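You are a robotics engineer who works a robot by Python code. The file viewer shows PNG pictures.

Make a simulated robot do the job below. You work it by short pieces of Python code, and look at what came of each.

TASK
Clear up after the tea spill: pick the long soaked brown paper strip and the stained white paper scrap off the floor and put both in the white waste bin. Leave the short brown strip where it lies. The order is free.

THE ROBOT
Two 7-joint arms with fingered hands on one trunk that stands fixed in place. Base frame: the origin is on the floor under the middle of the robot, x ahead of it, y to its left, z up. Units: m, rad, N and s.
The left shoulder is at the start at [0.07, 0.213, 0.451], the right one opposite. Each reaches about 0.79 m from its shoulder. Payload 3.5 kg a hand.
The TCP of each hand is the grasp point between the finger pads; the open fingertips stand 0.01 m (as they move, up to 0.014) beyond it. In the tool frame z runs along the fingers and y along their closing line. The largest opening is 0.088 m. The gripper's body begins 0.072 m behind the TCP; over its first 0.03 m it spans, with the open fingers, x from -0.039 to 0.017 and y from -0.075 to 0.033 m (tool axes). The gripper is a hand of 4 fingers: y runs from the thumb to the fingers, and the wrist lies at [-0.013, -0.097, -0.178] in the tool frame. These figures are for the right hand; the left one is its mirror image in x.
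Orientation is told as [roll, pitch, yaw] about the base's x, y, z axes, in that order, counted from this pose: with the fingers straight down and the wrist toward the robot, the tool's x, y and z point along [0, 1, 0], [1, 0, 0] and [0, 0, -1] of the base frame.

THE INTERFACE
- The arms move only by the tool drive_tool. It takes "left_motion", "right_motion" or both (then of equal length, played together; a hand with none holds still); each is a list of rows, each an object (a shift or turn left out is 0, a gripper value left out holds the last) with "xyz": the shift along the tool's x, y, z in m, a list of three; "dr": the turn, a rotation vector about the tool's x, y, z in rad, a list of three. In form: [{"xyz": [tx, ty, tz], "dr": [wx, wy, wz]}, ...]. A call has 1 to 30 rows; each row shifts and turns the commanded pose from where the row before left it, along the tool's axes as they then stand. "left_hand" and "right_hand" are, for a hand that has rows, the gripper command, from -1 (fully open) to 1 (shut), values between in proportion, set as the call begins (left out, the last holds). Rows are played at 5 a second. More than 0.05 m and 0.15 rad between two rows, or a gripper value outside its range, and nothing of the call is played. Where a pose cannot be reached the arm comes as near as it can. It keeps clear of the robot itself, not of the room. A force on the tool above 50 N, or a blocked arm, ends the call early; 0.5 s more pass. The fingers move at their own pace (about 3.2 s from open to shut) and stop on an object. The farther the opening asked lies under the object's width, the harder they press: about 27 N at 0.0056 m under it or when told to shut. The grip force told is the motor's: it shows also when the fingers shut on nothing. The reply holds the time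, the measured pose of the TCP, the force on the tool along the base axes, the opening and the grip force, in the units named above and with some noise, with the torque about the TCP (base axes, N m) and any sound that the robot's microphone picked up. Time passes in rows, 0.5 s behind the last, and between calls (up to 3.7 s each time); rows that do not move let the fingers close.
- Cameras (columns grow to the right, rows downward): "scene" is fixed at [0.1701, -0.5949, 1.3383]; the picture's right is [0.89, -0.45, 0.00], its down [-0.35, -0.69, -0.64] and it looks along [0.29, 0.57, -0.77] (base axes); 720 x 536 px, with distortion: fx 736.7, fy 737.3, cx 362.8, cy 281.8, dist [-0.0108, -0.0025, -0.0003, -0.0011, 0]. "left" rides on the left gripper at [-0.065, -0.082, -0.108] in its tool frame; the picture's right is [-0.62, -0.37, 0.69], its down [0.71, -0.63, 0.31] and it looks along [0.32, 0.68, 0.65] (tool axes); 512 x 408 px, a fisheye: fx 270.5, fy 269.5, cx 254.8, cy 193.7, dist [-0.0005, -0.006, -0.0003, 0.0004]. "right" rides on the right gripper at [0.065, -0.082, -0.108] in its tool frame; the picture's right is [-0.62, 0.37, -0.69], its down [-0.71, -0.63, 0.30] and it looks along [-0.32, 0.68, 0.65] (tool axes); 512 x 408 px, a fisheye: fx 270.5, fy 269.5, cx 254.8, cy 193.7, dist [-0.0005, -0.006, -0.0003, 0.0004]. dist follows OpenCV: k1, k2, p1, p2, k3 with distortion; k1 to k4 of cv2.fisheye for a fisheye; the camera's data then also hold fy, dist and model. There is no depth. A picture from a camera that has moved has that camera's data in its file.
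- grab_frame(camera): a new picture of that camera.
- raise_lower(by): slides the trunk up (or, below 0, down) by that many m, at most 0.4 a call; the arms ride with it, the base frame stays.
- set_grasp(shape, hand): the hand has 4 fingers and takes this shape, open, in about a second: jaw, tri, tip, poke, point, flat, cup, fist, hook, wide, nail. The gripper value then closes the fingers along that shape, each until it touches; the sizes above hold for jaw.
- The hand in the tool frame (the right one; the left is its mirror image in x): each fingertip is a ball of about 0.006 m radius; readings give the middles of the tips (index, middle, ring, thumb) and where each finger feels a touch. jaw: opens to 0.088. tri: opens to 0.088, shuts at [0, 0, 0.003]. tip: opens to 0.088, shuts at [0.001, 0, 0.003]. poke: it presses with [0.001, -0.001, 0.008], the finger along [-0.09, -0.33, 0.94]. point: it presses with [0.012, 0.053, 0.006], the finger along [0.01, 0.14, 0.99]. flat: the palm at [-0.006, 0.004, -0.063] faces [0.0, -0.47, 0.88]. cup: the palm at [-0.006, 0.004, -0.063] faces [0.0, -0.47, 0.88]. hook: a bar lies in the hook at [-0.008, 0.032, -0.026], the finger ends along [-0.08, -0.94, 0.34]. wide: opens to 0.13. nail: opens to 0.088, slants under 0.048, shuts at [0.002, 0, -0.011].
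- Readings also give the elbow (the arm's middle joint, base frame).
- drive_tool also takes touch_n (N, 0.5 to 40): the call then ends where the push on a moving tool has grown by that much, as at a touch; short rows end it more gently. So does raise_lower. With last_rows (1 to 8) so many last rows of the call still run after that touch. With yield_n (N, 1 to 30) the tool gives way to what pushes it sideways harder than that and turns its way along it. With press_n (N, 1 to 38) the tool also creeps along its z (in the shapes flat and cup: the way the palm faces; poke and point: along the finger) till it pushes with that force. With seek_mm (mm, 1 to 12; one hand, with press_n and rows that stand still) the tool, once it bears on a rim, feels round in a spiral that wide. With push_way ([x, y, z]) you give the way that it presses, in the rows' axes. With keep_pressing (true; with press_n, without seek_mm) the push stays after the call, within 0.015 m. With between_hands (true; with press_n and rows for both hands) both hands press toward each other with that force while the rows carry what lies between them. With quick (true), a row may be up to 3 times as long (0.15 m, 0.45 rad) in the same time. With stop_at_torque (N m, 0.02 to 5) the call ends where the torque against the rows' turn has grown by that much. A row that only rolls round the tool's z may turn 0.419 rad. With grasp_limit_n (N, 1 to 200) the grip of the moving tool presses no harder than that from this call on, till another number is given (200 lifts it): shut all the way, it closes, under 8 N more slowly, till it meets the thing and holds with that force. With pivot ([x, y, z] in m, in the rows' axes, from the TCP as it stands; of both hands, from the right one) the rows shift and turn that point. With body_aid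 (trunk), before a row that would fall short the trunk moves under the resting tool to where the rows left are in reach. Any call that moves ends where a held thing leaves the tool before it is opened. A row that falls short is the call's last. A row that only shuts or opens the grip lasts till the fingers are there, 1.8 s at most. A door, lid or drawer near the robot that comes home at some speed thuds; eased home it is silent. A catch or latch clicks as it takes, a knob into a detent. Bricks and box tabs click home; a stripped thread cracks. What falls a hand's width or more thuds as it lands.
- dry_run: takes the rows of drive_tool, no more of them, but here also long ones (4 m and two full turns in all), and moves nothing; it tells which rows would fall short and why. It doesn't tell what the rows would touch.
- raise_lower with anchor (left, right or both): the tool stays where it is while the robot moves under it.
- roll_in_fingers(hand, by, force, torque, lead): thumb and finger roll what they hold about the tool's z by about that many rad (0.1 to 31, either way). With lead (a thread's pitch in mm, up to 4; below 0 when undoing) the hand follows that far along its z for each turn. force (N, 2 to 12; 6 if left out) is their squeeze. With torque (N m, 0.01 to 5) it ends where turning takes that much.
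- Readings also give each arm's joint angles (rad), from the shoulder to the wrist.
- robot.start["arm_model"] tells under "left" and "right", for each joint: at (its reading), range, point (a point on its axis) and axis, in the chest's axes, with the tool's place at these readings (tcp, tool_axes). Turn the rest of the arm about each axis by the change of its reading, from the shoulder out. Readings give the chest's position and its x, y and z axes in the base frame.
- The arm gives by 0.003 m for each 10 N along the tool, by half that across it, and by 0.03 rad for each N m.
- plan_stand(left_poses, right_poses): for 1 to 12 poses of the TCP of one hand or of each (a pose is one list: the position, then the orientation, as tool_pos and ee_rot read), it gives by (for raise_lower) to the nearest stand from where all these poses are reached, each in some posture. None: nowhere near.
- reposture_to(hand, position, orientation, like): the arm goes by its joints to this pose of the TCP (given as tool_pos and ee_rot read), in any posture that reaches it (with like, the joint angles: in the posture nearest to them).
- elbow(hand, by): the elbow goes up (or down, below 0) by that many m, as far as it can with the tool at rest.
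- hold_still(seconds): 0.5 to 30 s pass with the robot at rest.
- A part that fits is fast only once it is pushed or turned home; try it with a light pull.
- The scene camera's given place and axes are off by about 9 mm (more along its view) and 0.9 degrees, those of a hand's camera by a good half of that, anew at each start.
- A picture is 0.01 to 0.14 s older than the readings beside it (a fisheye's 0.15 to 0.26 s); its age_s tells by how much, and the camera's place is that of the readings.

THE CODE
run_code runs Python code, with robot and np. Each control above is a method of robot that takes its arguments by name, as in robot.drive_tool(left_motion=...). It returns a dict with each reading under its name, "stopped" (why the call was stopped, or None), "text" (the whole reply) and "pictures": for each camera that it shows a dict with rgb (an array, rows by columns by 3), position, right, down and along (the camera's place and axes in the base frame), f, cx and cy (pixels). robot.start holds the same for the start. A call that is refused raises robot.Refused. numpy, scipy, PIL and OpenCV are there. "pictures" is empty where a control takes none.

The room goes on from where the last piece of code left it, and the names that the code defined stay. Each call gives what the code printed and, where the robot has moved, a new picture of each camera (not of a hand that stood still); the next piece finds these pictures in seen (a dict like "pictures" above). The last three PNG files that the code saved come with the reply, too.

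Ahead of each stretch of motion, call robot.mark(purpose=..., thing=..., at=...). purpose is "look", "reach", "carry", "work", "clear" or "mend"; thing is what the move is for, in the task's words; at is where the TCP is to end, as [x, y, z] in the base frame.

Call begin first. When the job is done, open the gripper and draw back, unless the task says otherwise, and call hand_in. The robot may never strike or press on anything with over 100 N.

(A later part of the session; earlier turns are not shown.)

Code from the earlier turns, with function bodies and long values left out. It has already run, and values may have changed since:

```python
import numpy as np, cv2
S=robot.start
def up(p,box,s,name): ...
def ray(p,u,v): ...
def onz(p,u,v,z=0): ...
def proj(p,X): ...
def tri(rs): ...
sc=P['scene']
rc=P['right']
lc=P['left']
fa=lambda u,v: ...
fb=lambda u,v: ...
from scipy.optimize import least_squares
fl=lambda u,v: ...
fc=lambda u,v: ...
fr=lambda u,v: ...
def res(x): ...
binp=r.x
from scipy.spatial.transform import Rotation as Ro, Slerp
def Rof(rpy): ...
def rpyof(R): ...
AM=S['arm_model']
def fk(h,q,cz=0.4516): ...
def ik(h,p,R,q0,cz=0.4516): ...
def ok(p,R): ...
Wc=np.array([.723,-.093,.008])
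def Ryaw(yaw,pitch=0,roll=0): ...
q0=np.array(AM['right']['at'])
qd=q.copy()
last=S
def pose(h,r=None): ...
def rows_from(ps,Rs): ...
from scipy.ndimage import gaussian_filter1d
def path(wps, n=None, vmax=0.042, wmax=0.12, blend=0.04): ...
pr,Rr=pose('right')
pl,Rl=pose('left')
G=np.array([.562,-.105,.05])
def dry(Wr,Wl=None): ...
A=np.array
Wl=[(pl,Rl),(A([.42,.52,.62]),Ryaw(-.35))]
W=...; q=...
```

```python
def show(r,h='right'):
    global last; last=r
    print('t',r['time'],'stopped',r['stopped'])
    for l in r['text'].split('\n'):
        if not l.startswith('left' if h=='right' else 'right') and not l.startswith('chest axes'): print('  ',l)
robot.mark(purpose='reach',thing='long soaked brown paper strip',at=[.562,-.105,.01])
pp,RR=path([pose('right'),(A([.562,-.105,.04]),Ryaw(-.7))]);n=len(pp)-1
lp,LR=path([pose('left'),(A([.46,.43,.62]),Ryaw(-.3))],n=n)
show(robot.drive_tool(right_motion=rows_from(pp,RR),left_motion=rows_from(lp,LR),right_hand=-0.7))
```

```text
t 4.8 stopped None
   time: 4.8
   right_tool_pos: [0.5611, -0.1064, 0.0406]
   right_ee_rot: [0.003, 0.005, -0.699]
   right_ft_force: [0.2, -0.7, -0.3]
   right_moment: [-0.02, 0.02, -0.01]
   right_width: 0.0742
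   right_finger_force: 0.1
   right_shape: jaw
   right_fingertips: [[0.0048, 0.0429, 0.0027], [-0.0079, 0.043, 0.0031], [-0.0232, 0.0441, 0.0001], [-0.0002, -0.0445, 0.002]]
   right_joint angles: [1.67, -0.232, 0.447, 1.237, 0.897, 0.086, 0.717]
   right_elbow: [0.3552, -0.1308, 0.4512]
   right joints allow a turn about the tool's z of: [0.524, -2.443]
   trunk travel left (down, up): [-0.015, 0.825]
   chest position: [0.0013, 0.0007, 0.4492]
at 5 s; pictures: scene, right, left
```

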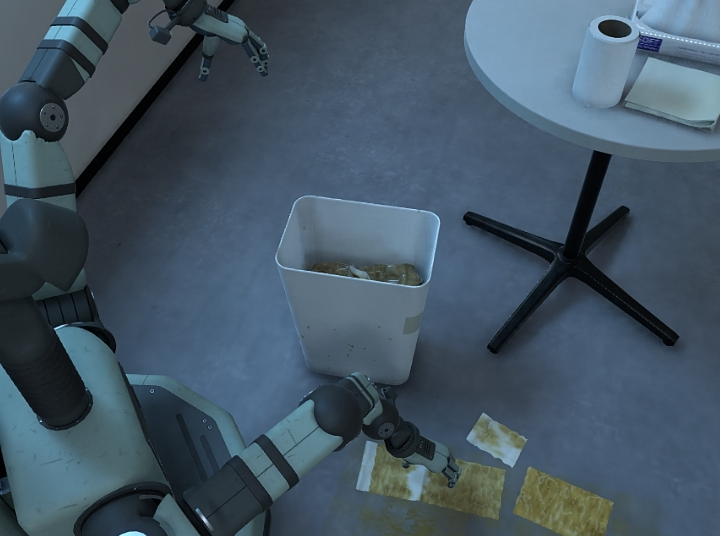

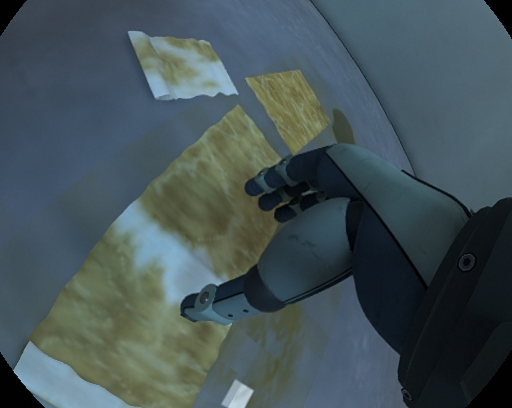

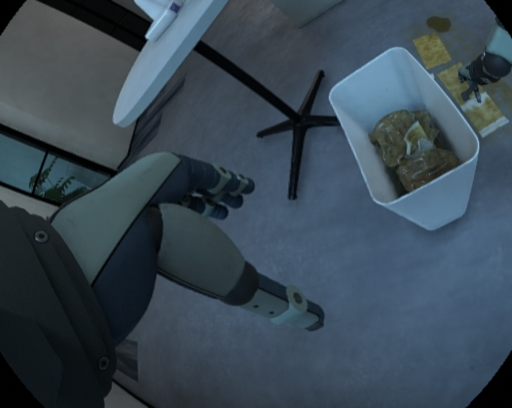

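```python
r1=seen['right'];s1=seen['scene'];l1=seen['left']
up(r1,(110,10,290,140),6,'a.png')
up(r1,(0,90,320,408),3,'b.png')
for q in [(128,32),(208,40),(238,94),(156,99),(238,105),(29,343),(246,78)]: print(q,onz(r1,*q))
up(l1,(320,20,512,240),5,'c.png')
```

```text
(128, 32) [ 0.7356 -0.0329  0.    ]
(208, 40) [ 0.778  -0.1181  0.    ]
(238, 94) [ 0.7157 -0.1537  0.    ]
(156, 99) [ 0.6723 -0.0675  0.    ]
(238, 105) [ 0.7007 -0.1519  0.    ]
(29, 343) [0.5112 0.0068 0.    ]
(246, 78) [ 0.7465 -0.1687  0.    ]
at 5 s; pictures: a.png, b.png, c.png
```

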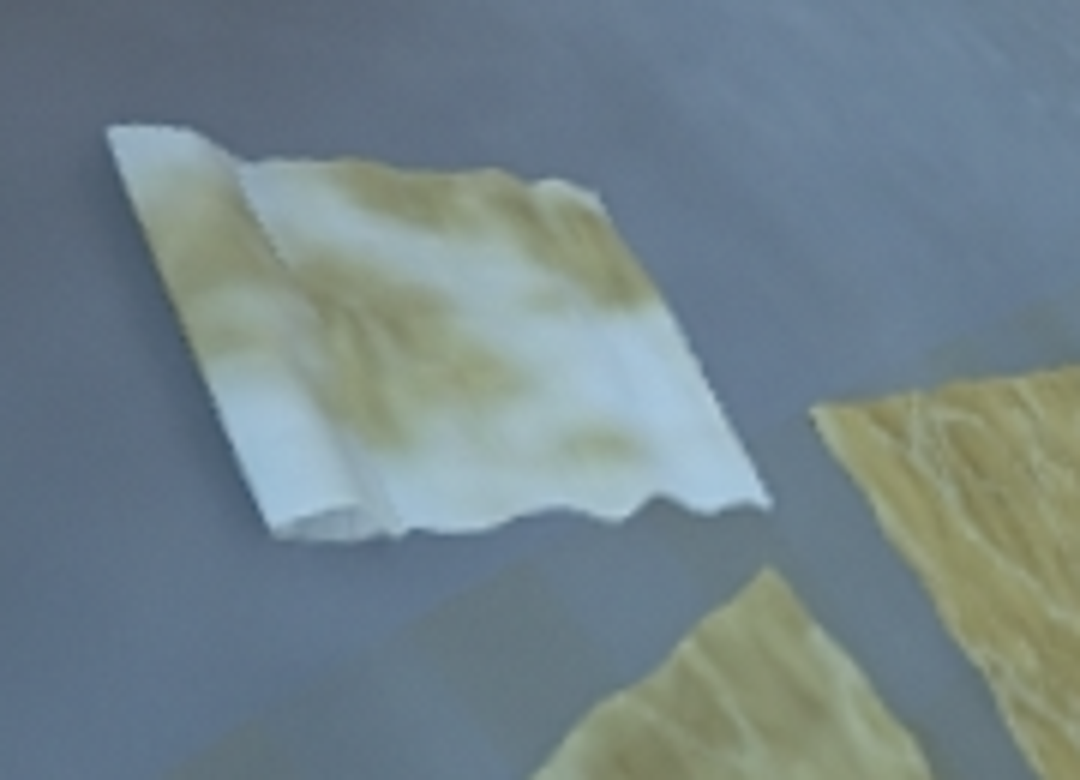

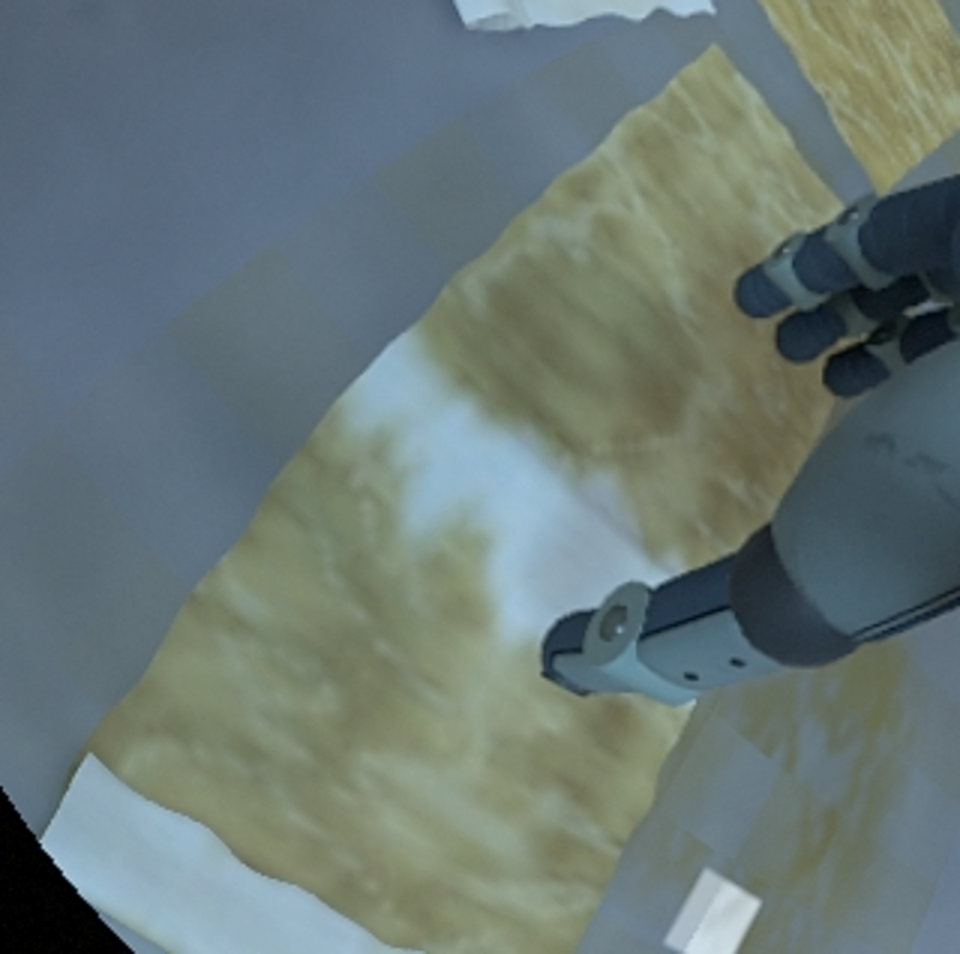

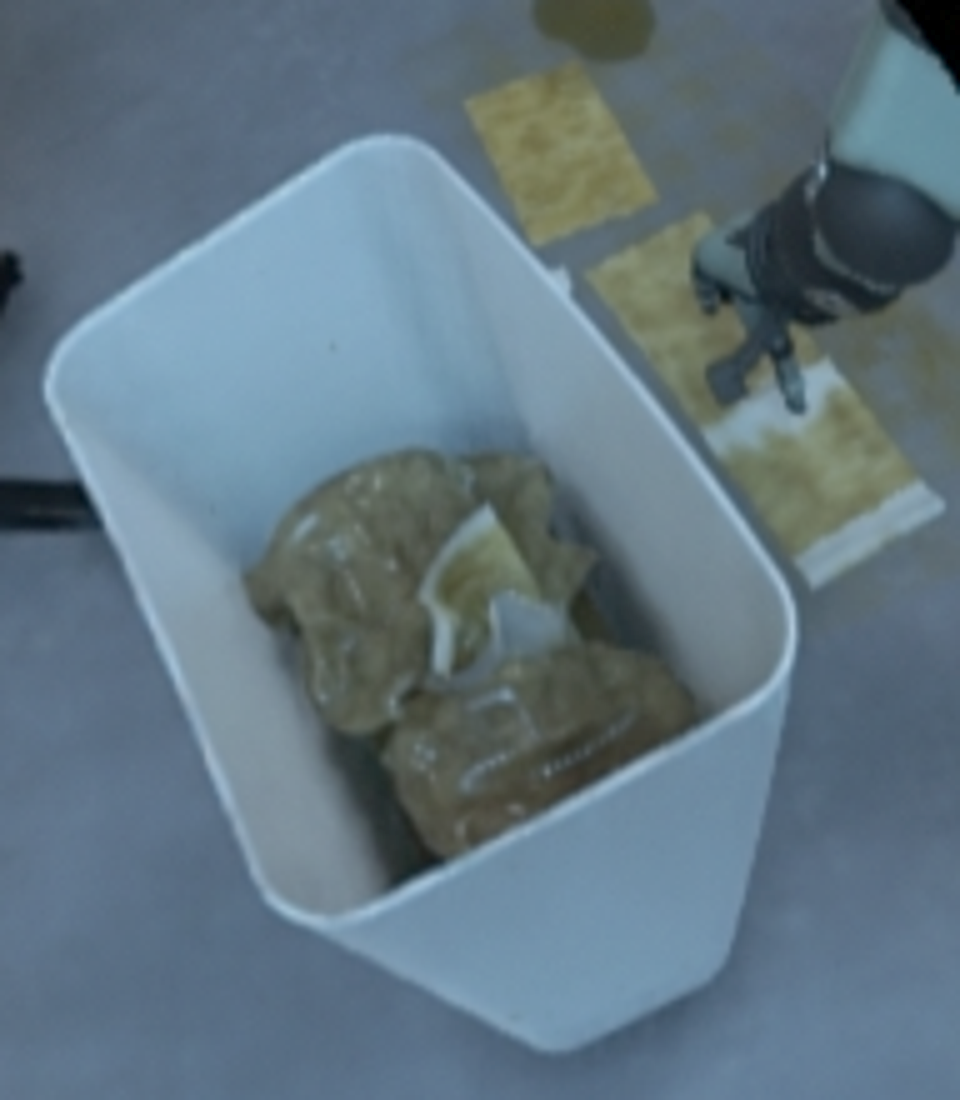

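```python
fl1=lambda u,v:(320+(u+.5)/5-.5,20+(v+.5)/5-.5)
print('contents',tri([ray(lc,*fl(474,747)),ray(l1,*fl1(488,505))]),tri([ray(lc,*fl(385,800)),ray(l1,*fl1(422,595))]),tri([ray(lc,*fl(272,680)),ray(l1,*fl1(247,578))]))
Z={'xyz':[0,0,0]}
show(robot.drive_tool(right_motion=[{'xyz':[0,0,.006]}]*4+[{'xyz':[0,0,.002]}]*6,touch_n=2.5))
if last['right_tool_pos'][2]<.016:
    show(robot.drive_tool(right_motion=[Z]*16,right_hand=1,press_n=4))
```

```text
contents (array([0.5835, 0.1645, 0.2626]), [np.float64(0.001153805939798911), np.float64(0.0011538059397989927)]) (array([0.5969, 0.2087, 0.2574]), [np.float64(0.0006396025672205862), np.float64(0.0006396025672206133)]) (array([0.7   , 0.2133, 0.2205]), [np.float64(0.0007554360337260151), np.float64(0.0007554360337259691)])
t 7.4 stopped stopped in row 10 (right hand): the force on the tool changed by as much as was asked; the commanded pose now lies on the row's line, as far along as the tool got
   time: 7.4
   right_tool_pos: [0.5613, -0.1069, 0.01]
   right_ee_rot: [-0.001, 0.0, -0.7]
   right_ft_force: [0.0, 0.6, 0.5]
   right_moment: [0.02, 0.02, 0.01]
   right_width: 0.0742
   right_finger_force: 0.1
   right_shape: jaw
   right_fingertips: [[0.0048, 0.0429, 0.0027], [-0.0092, 0.0442, 0.0037], [-0.0232, 0.0441, 0.0001], [-0.0002, -0.0445, 0.002]]
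   right_joint angles: [1.546, -0.229, 0.456, 1.108, 0.908, 0.122, 0.658]
   right_elbow: [0.355, -0.1357, 0.4194]
   right joints allow a turn about the tool's z of: [0.349, -2.269]
   trunk travel left (down, up): [-0.016, 0.824]
   chest position: [0.0021, 0.0002, 0.4528]
   stopped in row 10 (right hand): the force on the tool changed by as much as was asked; the commanded pose now lies on the row's line, as far along as the tool got
t 14.2 stopped None
   time: 14.2
   right_tool_pos: [0.5616, -0.1066, 0.0121]
   right_ee_rot: [0.001, 0.0, -0.7]
   right_ft_force: [0.3, 1.3, 3.5]
   right_mean force: [-0.16, 1.41, 3.98]
   right_moment: [0.01, 0.02, 0.01]
   right_width: 0.0
   right_finger_force: 26.8
   right_shape: jaw
   right_fingertips: [[0.0055, -0.0015, 0.003], [-0.0102, 0.0013, 0.0039], [-0.0234, -0.0012, 0.0013], [-0.0016, -0.0052, 0.0021]]
   right_joint angles: [1.552, -0.229, 0.457, 1.114, 0.908, 0.122, 0.66]
   right_elbow: [0.3547, -0.1361, 0.421]
   right joints allow a turn about the tool's z of: [0.349, -2.269]
   trunk travel left (down, up): [-0.016, 0.824]
   chest position: [0.002, 0.0003, 0.4529]
at 14 s; pictures: scene, right
```

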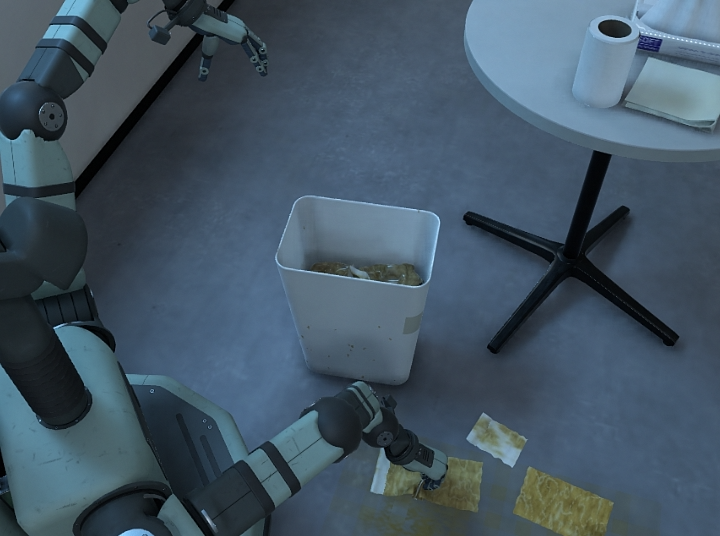

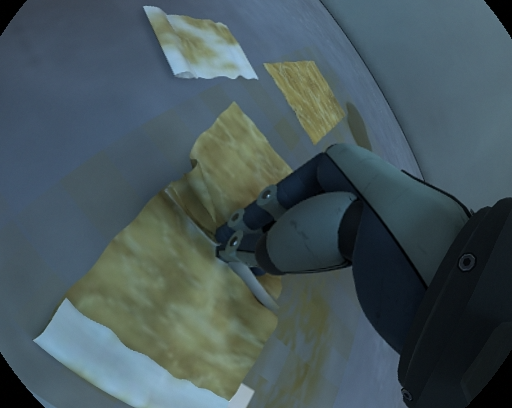

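```python
robot.mark(purpose='carry',thing='long soaked brown paper strip',at=[.58,.205,.38])
dz=[.006,.01,.015,.02,.025,.03,.035,.04,.04,.035,.02]
show(robot.drive_tool(right_motion=[{'xyz':[0,0,-d],'dr':[0,0,-w]} for d,w in zip(dz,[0]*6+[.03,.07,.1,.1,.06])]))
```

```text
t 16.9 stopped None
   time: 16.9
   right_tool_pos: [0.5619, -0.107, 0.2842]
   right_ee_rot: [-0.002, 0.0, -0.341]
   right_ft_force: [-0.4, 0.3, 0.9]
   right_moment: [0.0, -0.02, 0.02]
   right_width: 0.0
   right_finger_force: 26.8
   right_shape: jaw
   right_fingertips: [[0.0046, -0.0004, 0.0031], [-0.0093, 0.0012, 0.0054], [-0.0234, -0.0012, 0.0013], [-0.0016, -0.0052, 0.0021]]
   right_joint angles: [2.349, 0.051, 0.665, 1.721, 0.866, -0.049, 0.309]
   right_elbow: [0.2961, -0.2089, 0.6441]
   right joints allow a turn about the tool's z of: [0.873, -2.967]
   trunk travel left (down, up): [-0.016, 0.824]
   chest position: [0.0021, 0.0001, 0.4528]
at 17 s; pictures: scene, right
```

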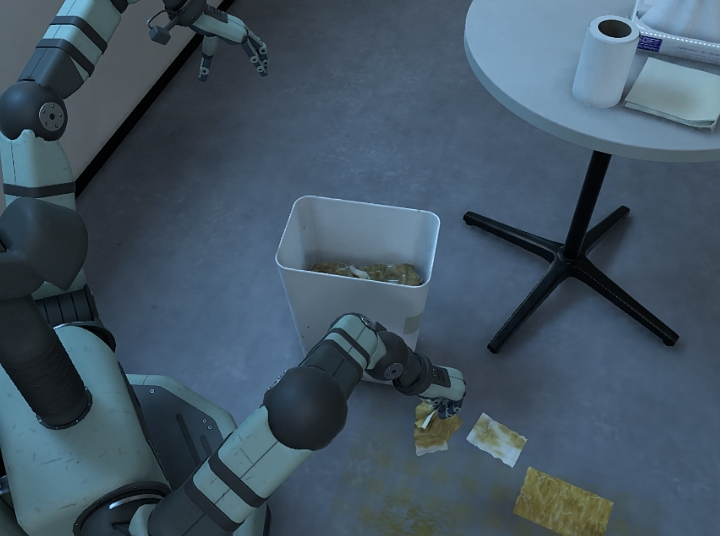

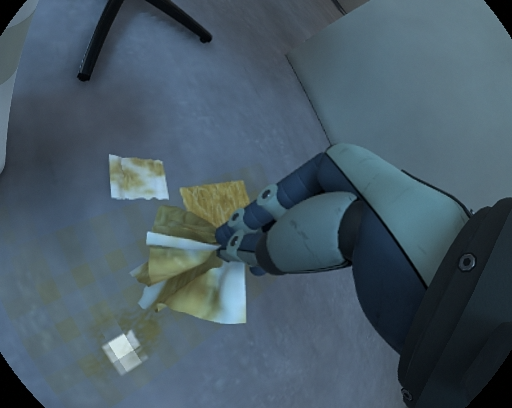

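```python
r2=seen['right'];s2=seen['scene']
print(tri([ray(r2,246,323),ray(s2,417,455)]))
W=[pose('right'),(A([.562,-.08,.57]),Ryaw(.45,-.25)),(A([.575,.208,.565]),Ryaw(.8,-.42)),(A([.575,.208,.50]),Ryaw(.8,-.42))]
pp,RR=path(W,vmax=.038,blend=.03)
rows=rows_from(pp,RR);print(pp)
t=robot.dry_run(right_motion=rows)['text'];print(t)
if t.startswith('every'):
    show(robot.drive_tool(right_motion=rows))
    g=robot.grab_frame(camera='left')['pictures']['left'];up(g,(290,0,512,240),4,'a.png')
```

```text
(array([ 0.5091, -0.1496,  0.2422]), [np.float64(0.014752745422178557), np.float64(0.014752745422178538)])
[[ 0.5619 -0.107   0.2842]
 [ 0.5619 -0.106   0.2951]
 [ 0.5619 -0.1035  0.3217]
 [ 0.5619 -0.0999  0.3592]
 [ 0.5619 -0.0964  0.3967]
 [ 0.562  -0.0928  0.4342]
 [ 0.562  -0.0893  0.4717]
 [ 0.562  -0.0855  0.509 ]
 [ 0.5622 -0.0788  0.5429]
 [ 0.5629 -0.0601  0.5635]
 [ 0.5644 -0.0276  0.5686]
 [ 0.566   0.0095  0.5684]
 [ 0.5677  0.0472  0.5678]
 [ 0.5694  0.0848  0.5671]
 [ 0.5711  0.1224  0.5665]
 [ 0.5728  0.1593  0.5651]
 [ 0.5742  0.1902  0.5578]
 [ 0.5749  0.205   0.5348]
 [ 0.575   0.2076  0.5106]
 [ 0.575   0.208   0.5   ]]
every row is in reach
right fingertips at the last pose, as now bent (base frame): [[0.571, 0.213, 0.499], [0.583, 0.203, 0.498], [0.59, 0.192, 0.501], [0.572, 0.205, 0.497]]
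t 25.0 stopped None
   time: 25.0
   right_tool_pos: [0.5739, 0.2086, 0.5029]
   right_ee_rot: [0.005, -0.42, 0.793]
   right_ft_force: [0.7, 0.0, -0.6]
   right_moment: [0.0, -0.03, -0.01]
   right_width: 0.0
   right_finger_force: 27.0
   right_shape: jaw
   right_fingertips: [[0.0054, -0.0015, 0.0018], [-0.011, 0.0059, 0.0078], [-0.0234, -0.0012, 0.0013], [-0.0018, 0.0035, 0.0004]]
   right_joint angles: [2.403, -0.185, 0.967, 1.129, 0.309, -0.25, -0.485]
   right_elbow: [0.2739, -0.1364, 0.6506]
   right joints allow a turn about the tool's z of: [0.175, -0.873]
   trunk travel left (down, up): [-0.016, 0.824]
   chest position: [0.0018, 0.001, 0.4523]
at 25 s; pictures: scene, right, a.png
```

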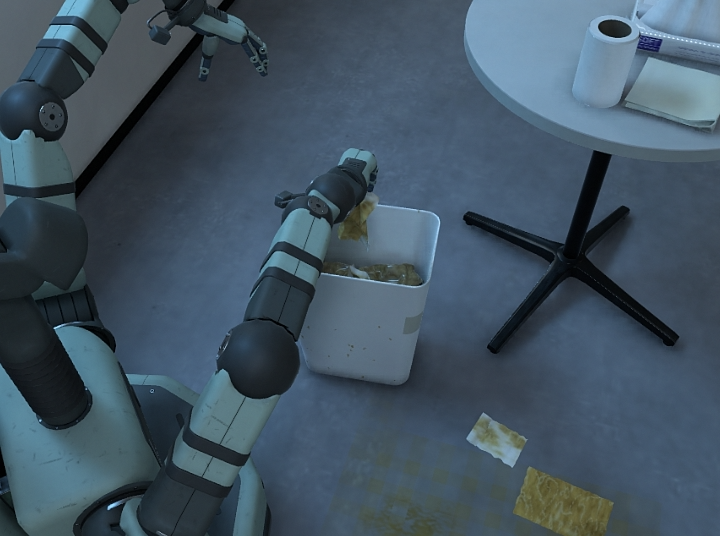

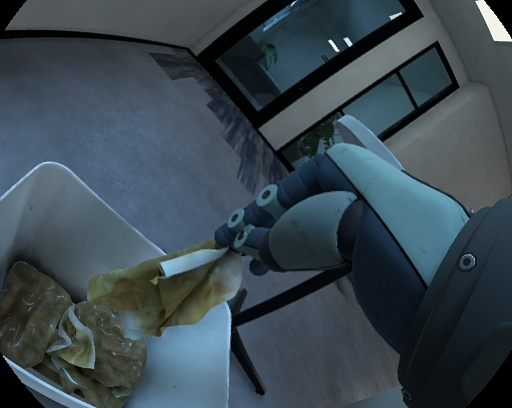

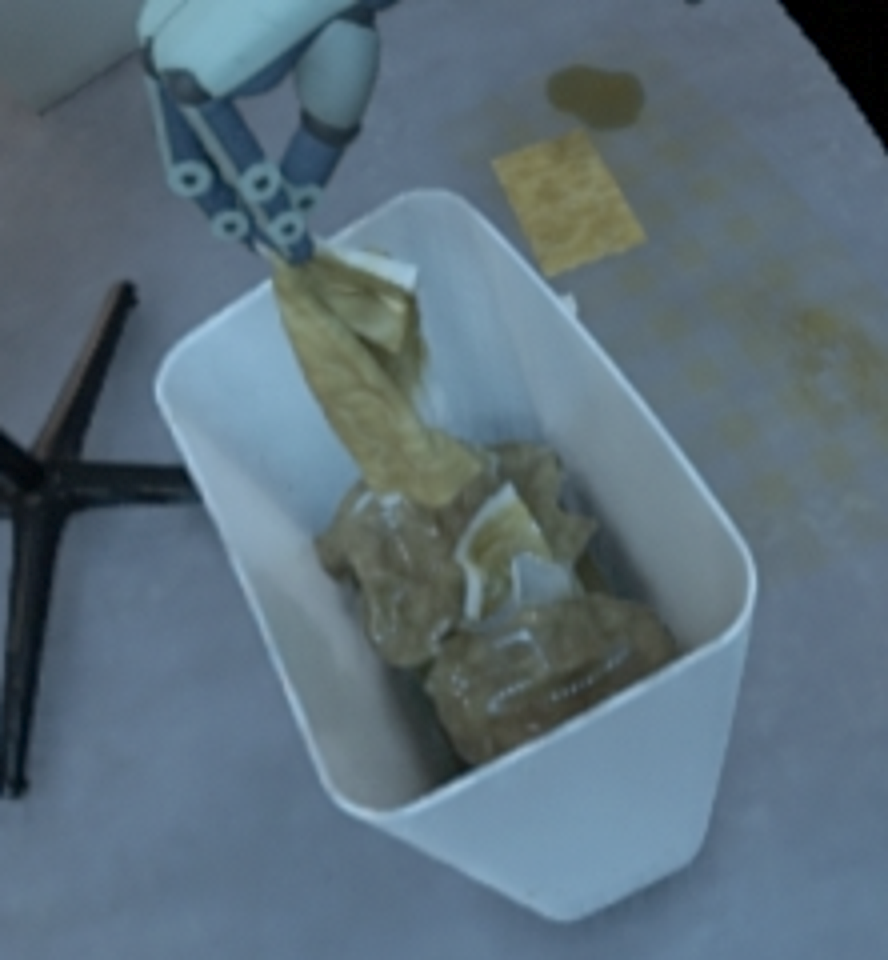

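```python
pp,RR=path([pose('right'),(A([.578,.210,.362]),Ryaw(.8,-.40))],vmax=.03)
rows=rows_from(pp,RR)
t=robot.dry_run(right_motion=rows)['text'];print(t)
if t.startswith('every'):
    show(robot.drive_tool(right_motion=rows))
    if not last['stopped']:
        robot.mark(purpose='clear',thing='long soaked brown paper strip',at=[.578,.21,.362])
        show(robot.drive_tool(right_motion=[Z]*9,right_hand=-0.35))
    g=robot.grab_frame(camera='left')['pictures']['left'];up(g,(290,0,512,240),4,'a.png')
```

```text
every row is in reach
right fingertips at the last pose, as now bent (base frame): [[0.574, 0.212, 0.358], [0.592, 0.208, 0.357], [0.595, 0.193, 0.36], [0.583, 0.21, 0.361]]
t 28.4 stopped None
   time: 28.4
   right_tool_pos: [0.5801, 0.2098, 0.3614]
   right_ee_rot: [-0.001, -0.399, 0.808]
   right_ft_force: [-1.1, 0.4, -0.3]
   right_moment: [-0.01, -0.02, 0.0]
   right_width: 0.0
   right_finger_force: 27.2
   right_shape: jaw
   right_fingertips: [[0.0054, -0.0015, 0.0018], [-0.011, 0.0059, 0.0078], [-0.0234, -0.0012, 0.0013], [-0.0018, 0.0035, 0.0004]]
   right_joint angles: [2.199, -0.213, 0.852, 1.279, 0.194, 0.04, -0.525]
   right_elbow: [0.3114, -0.1328, 0.6031]
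   right joints allow a turn about the tool's z of: [0.349, -1.047]
   trunk travel left (down, up): [-0.016, 0.824]
   chest position: [0.0018, 0.0011, 0.4524]
t 31.0 stopped None
   time: 31.0
   right_tool_pos: [0.5786, 0.2101, 0.3635]
   right_ee_rot: [-0.001, -0.399, 0.808]
   right_ft_force: [0.1, -0.6, 0.3]
   right_mean force: [0.04, 0.16, 0.07]
   right_moment: [-0.01, -0.01, -0.01]
   right_width: 0.059
   right_finger_force: 0.0
   right_shape: jaw
   right_fingertips: [[0.0059, 0.0355, 0.0024], [-0.0089, 0.0359, 0.0027], [-0.0234, 0.0352, 0.0007], [0.0005, -0.0357, 0.0036]]
   right_joint angles: [2.199, -0.215, 0.852, 1.276, 0.195, 0.038, -0.525]
   right_elbow: [0.3114, -0.1328, 0.6031]
   right joints allow a turn about the tool's z of: [0.349, -1.047]
   trunk travel left (down, up): [-0.016, 0.824]
   chest position: [0.0018, 0.0011, 0.4524]
at 31 s; pictures: scene, right, a.png
```

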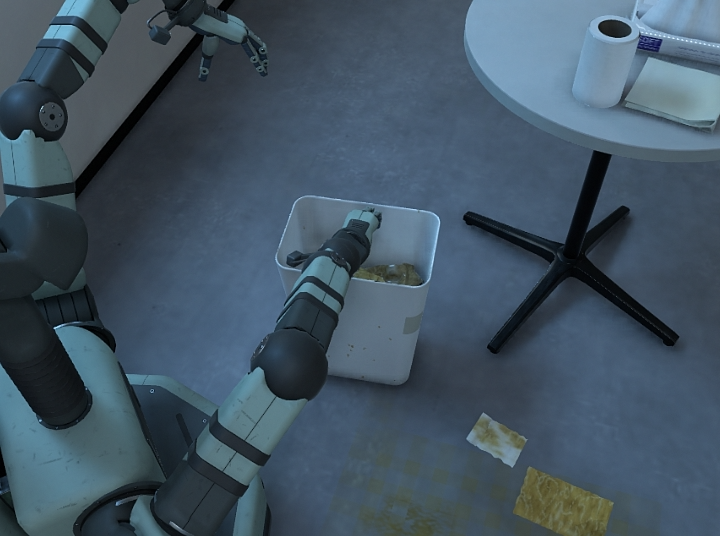

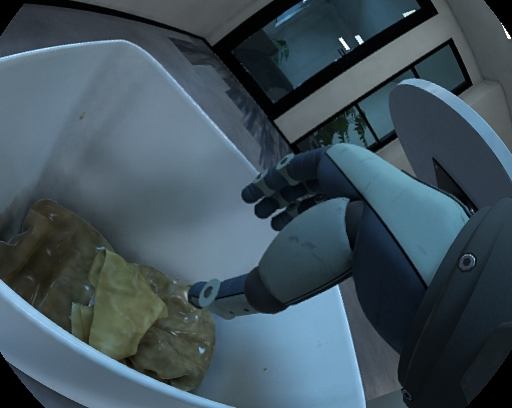

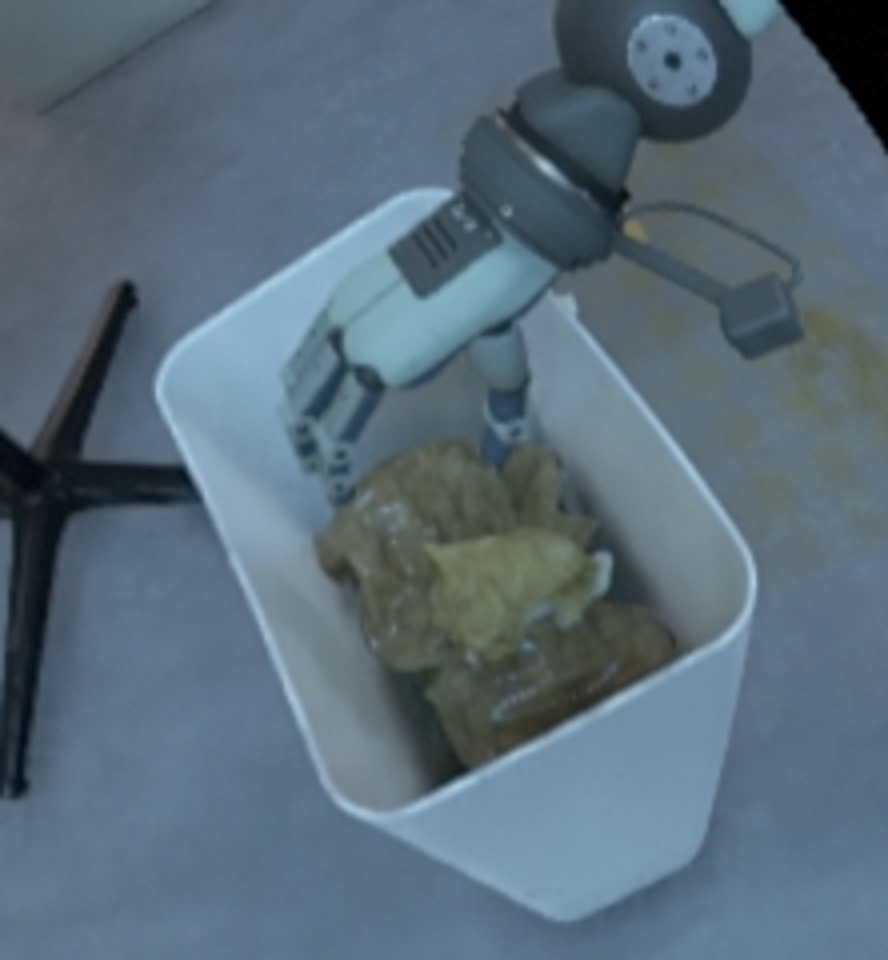

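```python
for k,a,b in [('W1',(128,31),(109,155)),('W2',(209,42),(163,161)),('W3',(238,94),(168,198)),('W4',(155,99),(111,198))]:
    print(k,onz(r2,*b,.002),tri([ray(r1,*a),ray(r2,*b)]))
robot.mark(purpose='reach',thing='stained white paper scrap',at=[.715,-.081,.02])
W=[pose('right'),(A([.575,.20,.455]),Ryaw(.8,-.42)),(A([.62,-.085,.445]),Ryaw(.25,-.42)),(A([.712,-.081,.052]),Ryaw(.1,-.42))]
pp,RR=path(W,vmax=.043,blend=.03)
rows=rows_from(pp,RR)
def binclear(X):
    cx,cy,h,th,a,b,r=binp;d=X[:2]-[cx,cy]
    l=np.abs([d@[np.cos(th),np.sin(th)],d@[-np.sin(th),np.cos(th)]])-[a-r,b-r]
    s=np.linalg.norm(np.maximum(l,0))+min(max(l),0)-r
    return np.hypot(s,max(0,X[2]-h))
for nm,x in dict(thumb=[0,-.036,.003],idx=[.005,.036,.003],cam=[.065,-.082,-.108],back=[.02,.06,-.05]).items():
    print(nm,min(binclear(p+R@x) for p,R in zip(pp,RR)))
t=robot.dry_run(right_motion=rows)['text'];print(len(rows),t)
if t.startswith('every'):
    show(robot.drive_tool(right_motion=rows,right_hand=0.04))
```

```text
W1 [ 0.7302 -0.03    0.002 ] (array([ 0.7267, -0.0305,  0.0078]), [np.float64(0.0006550336449690469), np.float64(0.0006550336449690502)])
W2 [ 0.7755 -0.1197  0.002 ] (array([ 0.7779, -0.1207, -0.0016]), [np.float64(3.909398619220061e-05), np.float64(3.909398619220095e-05)])
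W3 [ 0.7157 -0.1529  0.002 ] (array([ 0.7167, -0.154 , -0.0006]), [np.float64(0.00040929775967189005), np.float64(0.0004092977596719905)])
W4 [ 0.6671 -0.0638  0.002 ] (array([ 0.6644, -0.0631,  0.0085]), [np.float64(1.0170932725903745e-05), np.float64(1.0170932725922617e-05)])
thumb 0.0588386264993866
idx 0.05223069489543811
cam 0.06232880134725271
back 0.07882858288193005
21 every row is in reach
right fingertips at the last pose, as now bent (base frame): [[0.746, -0.074, 0.063], [0.747, -0.088, 0.063], [0.747, -0.102, 0.065], [0.681, -0.085, 0.033]]
t 35.8 stopped None
   time: 35.8
   right_tool_pos: [0.7141, -0.0826, 0.0498]
   right_ee_rot: [-0.005, -0.423, 0.1]
   right_ft_force: [0.1, -0.2, 0.2]
   right_moment: [0.01, -0.01, 0.03]
   right_width: 0.0418
   right_finger_force: 0.1
   right_shape: jaw
   right_fingertips: [[0.0047, 0.0266, 0.0028], [-0.0083, 0.0269, 0.0027], [-0.0233, 0.0288, 0.0002], [-0.0008, -0.0284, 0.0025]]
   right_joint angles: [1.407, -0.026, 0.456, 0.777, 0.101, 0.447, -0.428]
   right_elbow: [0.3538, -0.1947, 0.3796]
   right joints allow a turn about the tool's z of: [0.698, -0.698]
   trunk travel left (down, up): [-0.016, 0.824]
   chest position: [0.0019, 0.0008, 0.4527]
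at 36 s; pictures: scene, right
```

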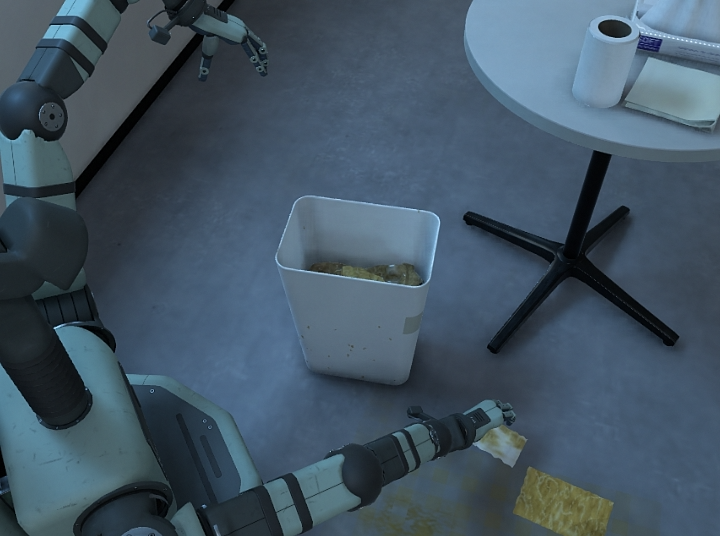

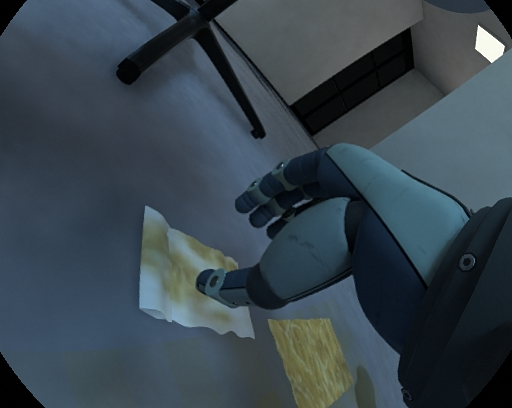

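```python
r3=seen['right']
for k,q,z in [('W1',(145,206),.008),('W3',(254,338),.001),('W4',(139,308),.008),('flap',(171,321),.002),('edge',(200,327),.002)]: print(k,onz(r3,*q,z))
p,R=pose('right');tips=[p+R@t for t in last['right_fingertips']];print(A(tips))
def ov(pic,pts,box,s,name):
    up(pic,box,s,name);im=cv2.imread(name)
    for X,c in pts:
        u,v=proj(pic,A(X))[0];cv2.circle(im,(int((u-box[0]+.5)*s),int((v-box[1]+.5)*s)),5,c,-1)
    cv2.imwrite(name,im)
ov(r3,[(t,(0,255,0)) for t in tips]+[([.694,-.085,.002],(0,0,255)),([.748,-.074,.002],(255,0,0)),([.749,-.087,.002],(255,0,0))],(110,170,310,360),5,'a.png')
for x in (.716,.719,.722,.725):
    print(x,dry([(p,R),(A([x,-.082,.036]),R)]),'|',dry([(p,R),(A([x,-.082,.019]),R)]))
for x in (.675,.68,.685,.69):
    print(x,dry([(p,R),(A([x,-.082,.024]),Ryaw(.05))]),'|',dry([(p,R),(A([x,-.082,.008]),Ryaw(.05))]))
```

```text
W1 [ 0.7236 -0.0324  0.008 ]
W3 [ 0.7141 -0.1548  0.001 ]
W4 [ 0.6647 -0.065   0.008 ]
flap [ 0.6769 -0.0864  0.002 ]
edge [ 0.6879 -0.1055  0.002 ]
[[ 0.7389 -0.0754  0.0581]
 [ 0.7404 -0.0883  0.0584]
 [ 0.7426 -0.1032  0.0615]
 [ 0.6894 -0.0859  0.0359]]
0.716 every row is in reach | every row is in reach
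0.719 every row is in reach | every row is in reach
0.722 every row is in reach | every row is in reach
0.725 every row is in reach | every row is in reach
0.675 every row is in reach | every row is in reach
0.68 every row is in reach | every row is in reach
0.685 every row is in reach | every row is in reach
0.69 every row is in reach | right hand would fall short: row 1 (row 1: the arm is stretched; short by 0.008 m and 0.07 rad; no clear posture reaches the last pose from here; with body_aid the robot looks for a place from which the rows are in reach)
at 36 s; pictures: scene, a.png
```

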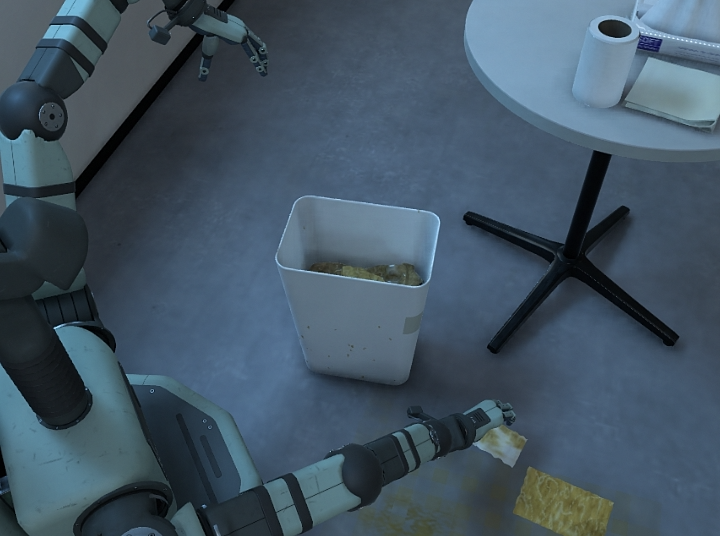

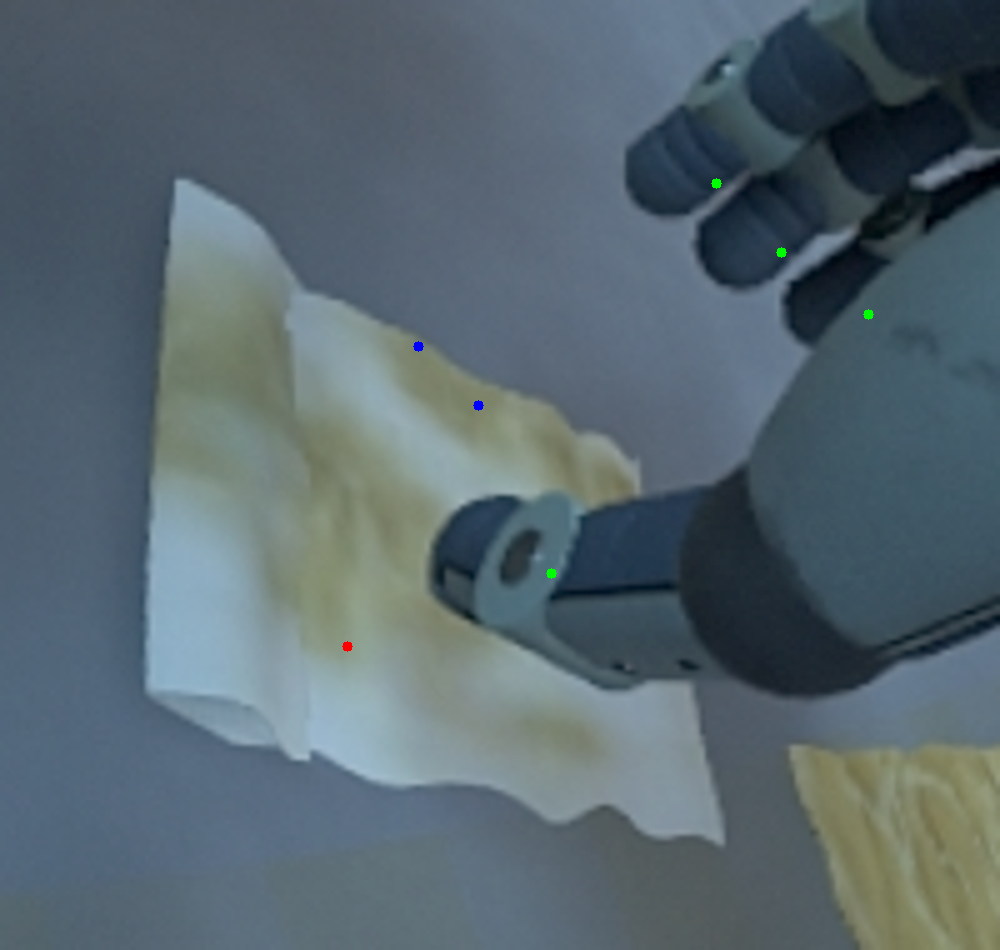

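```python
def adj(pic,x):
    C=np.stack([pic['right'],pic['down'],pic['along']],1);C2=C@Ro.from_rotvec(x[3:6]).as_matrix()
    d=dict(pic);d['position']=pic['position']+C@x[:3];d['right'],d['down'],d['along']=C2.T;return d
f3=lambda u,v:(110+(u+.5)/5-.5,170+(v+.5)/5-.5)
f1=lambda u,v:(110+(u+.5)/6-.5,10+(v+.5)/6-.5)
obs={'W1':[(rc,fb(370,184)),(r1,f1(107,127)),(r2,(109,155)),(r3,f3(176,179))],
'W3':[(rc,fb(491,362)),(r1,f1(773,508)),(r2,(168,198)),(r3,f3(724,845))],
'W4':[(rc,fb(329,298)),(r1,f1(274,535)),(r2,(111,198)),(r3,f3(147,690))],
'S1':[(rc,fb(539,344)),(r1,f1(810,408)),(r2,(180,187)),(r3,f3(789,745))],
'W2':[(rc,fb(518,252)),(r1,f1(598,195)),(r2,(163,161)),(r3,f3(638,460))]}
ks=list(obs);X0=A([[.727,-.03,.008],[.716,-.154,.001],[.665,-.064,.007],[.746,-.168,.001],[.778,-.12,.001]])
tp=[f3(668,172),f3(738,245),f3(825,303),f3(485,555)]
def res(x):
    o=[];X=x[6:].reshape(-1,3)
    for k,Xk in zip(ks,X):
        for pic,uv in obs[k]: o+=list((proj(adj(pic,x),Xk)[0]-uv)/.8)
    for t,uv in zip(tips,tp): o+=list((proj(adj(r3,x),t)[0]-uv)/3)
    o+=list(x[:3]/.004)+list(x[3:6]/.007)+list((X[[1,3,4],2]-.001)/.001)
    return o
r=least_squares(res,np.r_[np.zeros(6),X0.ravel()]);cal=r.x[:6];print(cal,dict(zip(ks,r.x[6:].reshape(-1,3))),r.fun,sep='\n')
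ov(adj(r3,cal),[(t,(0,255,0)) for t in tips]+[([.696,-.085,.002],(0,0,255)),([.751,-.085,.002],(255,0,0)),([.750,-.098,.002],(255,0,0))],(110,170,310,360),5,'a.png')
```

```text
[ 0.0043  0.0008 -0.0006 -0.0045  0.008   0.0045]
{'W1': array([ 0.7312, -0.0366,  0.0064]), 'W3': array([ 0.7168, -0.1628,  0.0012]), 'W4': array([ 0.6676, -0.0701,  0.0071]), 'S1': array([ 0.7483, -0.1763,  0.0011]), 'W2': array([ 0.7788, -0.1278,  0.0011])}
[-0.5521  0.5094 -0.3108  0.3224 -0.0482 -0.4905  0.4159 -0.0385  0.0802
  0.0424  0.3348 -0.0508  0.4879  1.2158 -0.5442 -0.5836 -0.1522 -0.1957
  0.0781 -0.2933  0.2223 -0.447  -0.2193  0.3344  0.6143 -0.0787  0.6211
 -0.0526 -0.3363  0.7162 -0.4904 -0.3557  0.4889  0.0679  0.0195 -0.6825
 -0.427  -0.117  -0.164   0.622   0.1879 -0.0844 -0.0922 -0.3651 -0.0043
 -0.1132  1.0996  0.1863  1.085   0.1965 -0.1533 -0.6375  1.145   0.6406
  0.2131  0.0873  0.1089]
at 36 s; pictures: a.png
```

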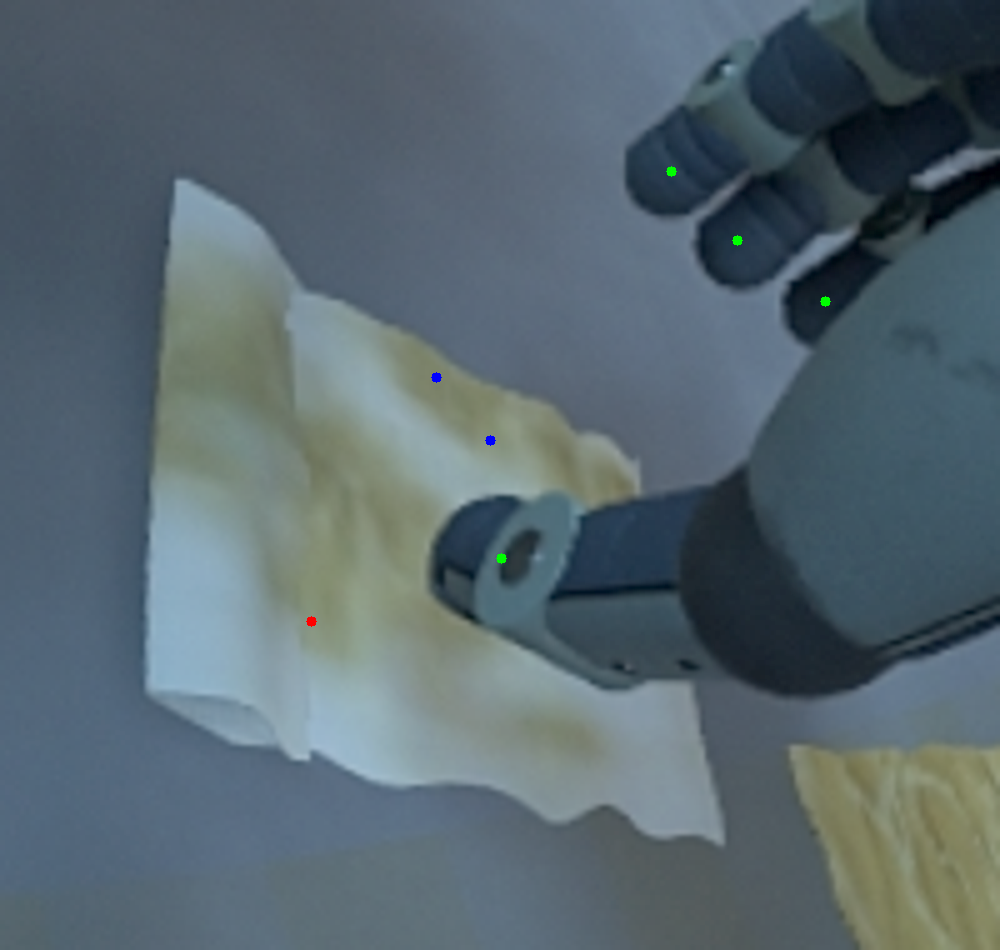

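```python
p,R=pose('right');th=A([-.0003,-.0282,.003])
Rl_=Ryaw(.06,-.42)
T0=A([.694,-.092,.007]);P0=T0-Rl_@th;print(P0)
robot.mark(purpose='reach',thing='stained white paper scrap',at=[float(v) for v in P0])
pp=[p,(p+P0+[0,0,.014])/2]+[P0+[0,0,d] for d in (.014,.009,.005,.003,.001,-.001,-.003)]
RR=[R,Ryaw(.08,-.42)]+[Rl_]*7
show(robot.drive_tool(right_motion=rows_from(pp,RR),touch_n=2.5))
p,R=pose('right');T=p+R@th;print('thumb',T)
if T[2]<.012 and abs(T[0]-.694)<.005:
    robot.mark(purpose='work',thing='stained white paper scrap',at=[.672,-.08,.011])
    tp_,RR=path([(T,R),(A([.644,-.080,T[2]]),Ryaw(0,0))],n=9)
    pp=[t-Rk@th for t,Rk in zip(tp_,RR)]
    show(robot.drive_tool(right_motion=rows_from(pp,RR),press_n=3))
```

```text
[ 0.7185 -0.0902  0.0212]
t 38.4 stopped stopped in row 8 (right hand): the force on the tool changed by as much as was asked; the commanded pose now lies on the row's line, as far along as the tool got
   time: 38.4
   right_tool_pos: [0.718, -0.0898, 0.0223]
   right_ee_rot: [-0.001, -0.42, 0.061]
   right_ft_force: [0.9, -0.2, 0.7]
   right_moment: [0.04, 0.03, 0.01]
   right_width: 0.0419
   right_finger_force: 0.2
   right_shape: jaw
   right_fingertips: [[0.0047, 0.0266, 0.0028], [-0.0083, 0.0269, 0.0027], [-0.0233, 0.0288, 0.0002], [0.0002, -0.0278, 0.0029]]
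   right_joint angles: [1.248, -0.077, 0.454, 0.506, 0.105, 0.353, -0.426]
   right_elbow: [0.338, -0.1754, 0.3334]
   right joints allow a turn about the tool's z of: [0.175, -0.349]
   trunk travel left (down, up): [-0.015, 0.825]
   chest position: [0.0019, 0.0008, 0.4527]
   stopped in row 8 (right hand): the force on the tool changed by as much as was asked; the commanded pose now lies on the row's line, as far along as the tool got
thumb [ 0.6935 -0.0916  0.0081]
t 40.7 stopped None
   time: 40.7
   right_tool_pos: [0.6719, -0.0786, 0.0119]
   right_ee_rot: [0.007, -0.001, 0.002]
   right_ft_force: [0.1, -0.1, 0.7]
   right_moment: [-0.02, -0.01, 0.02]
   right_width: 0.0327
   right_finger_force: 17.3
   right_shape: jaw
   right_fingertips: [[0.0053, 0.0183, 0.0022], [-0.0087, 0.0228, 0.0023], [-0.023, 0.0228, -0.0001], [-0.0001, -0.0177, 0.002]]
   right_joint angles: [1.316, -0.14, 0.534, 0.454, 0.415, -0.091, -0.398]
   right_elbow: [0.3444, -0.1567, 0.3549]
   right joints allow a turn about the tool's z of: [0.175, -0.524]
   trunk travel left (down, up): [-0.015, 0.825]
   chest position: [0.0019, 0.0009, 0.4527]
at 41 s; pictures: scene, right
```

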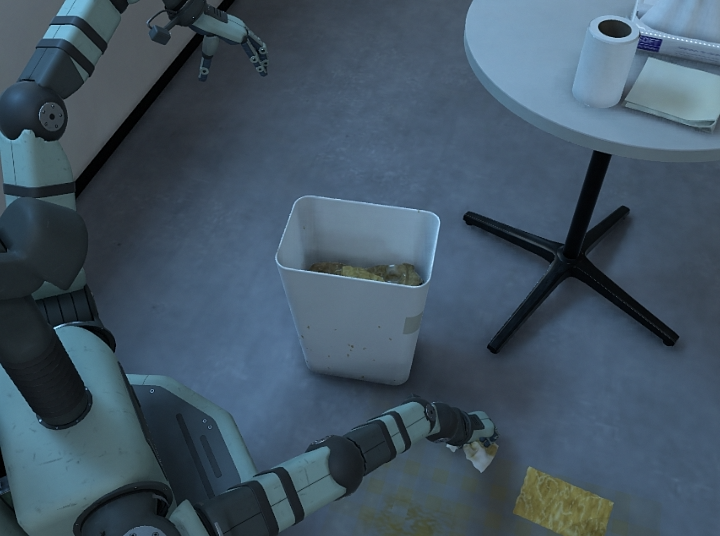

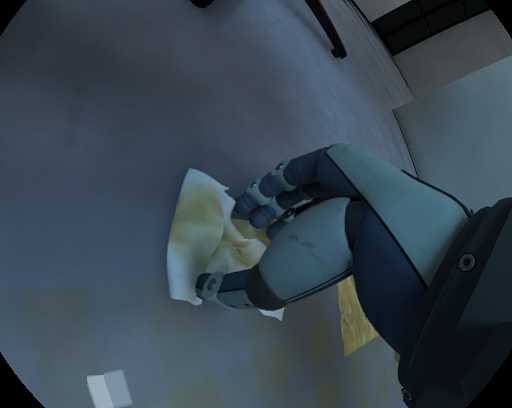

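```python
g=robot.grab_frame(camera='right');print(g['text']);r4=g['pictures']['right']
up(r4,(140,140,330,340),5,'a.png')
```

```text
taken
at 42 s; pictures: a.png
```

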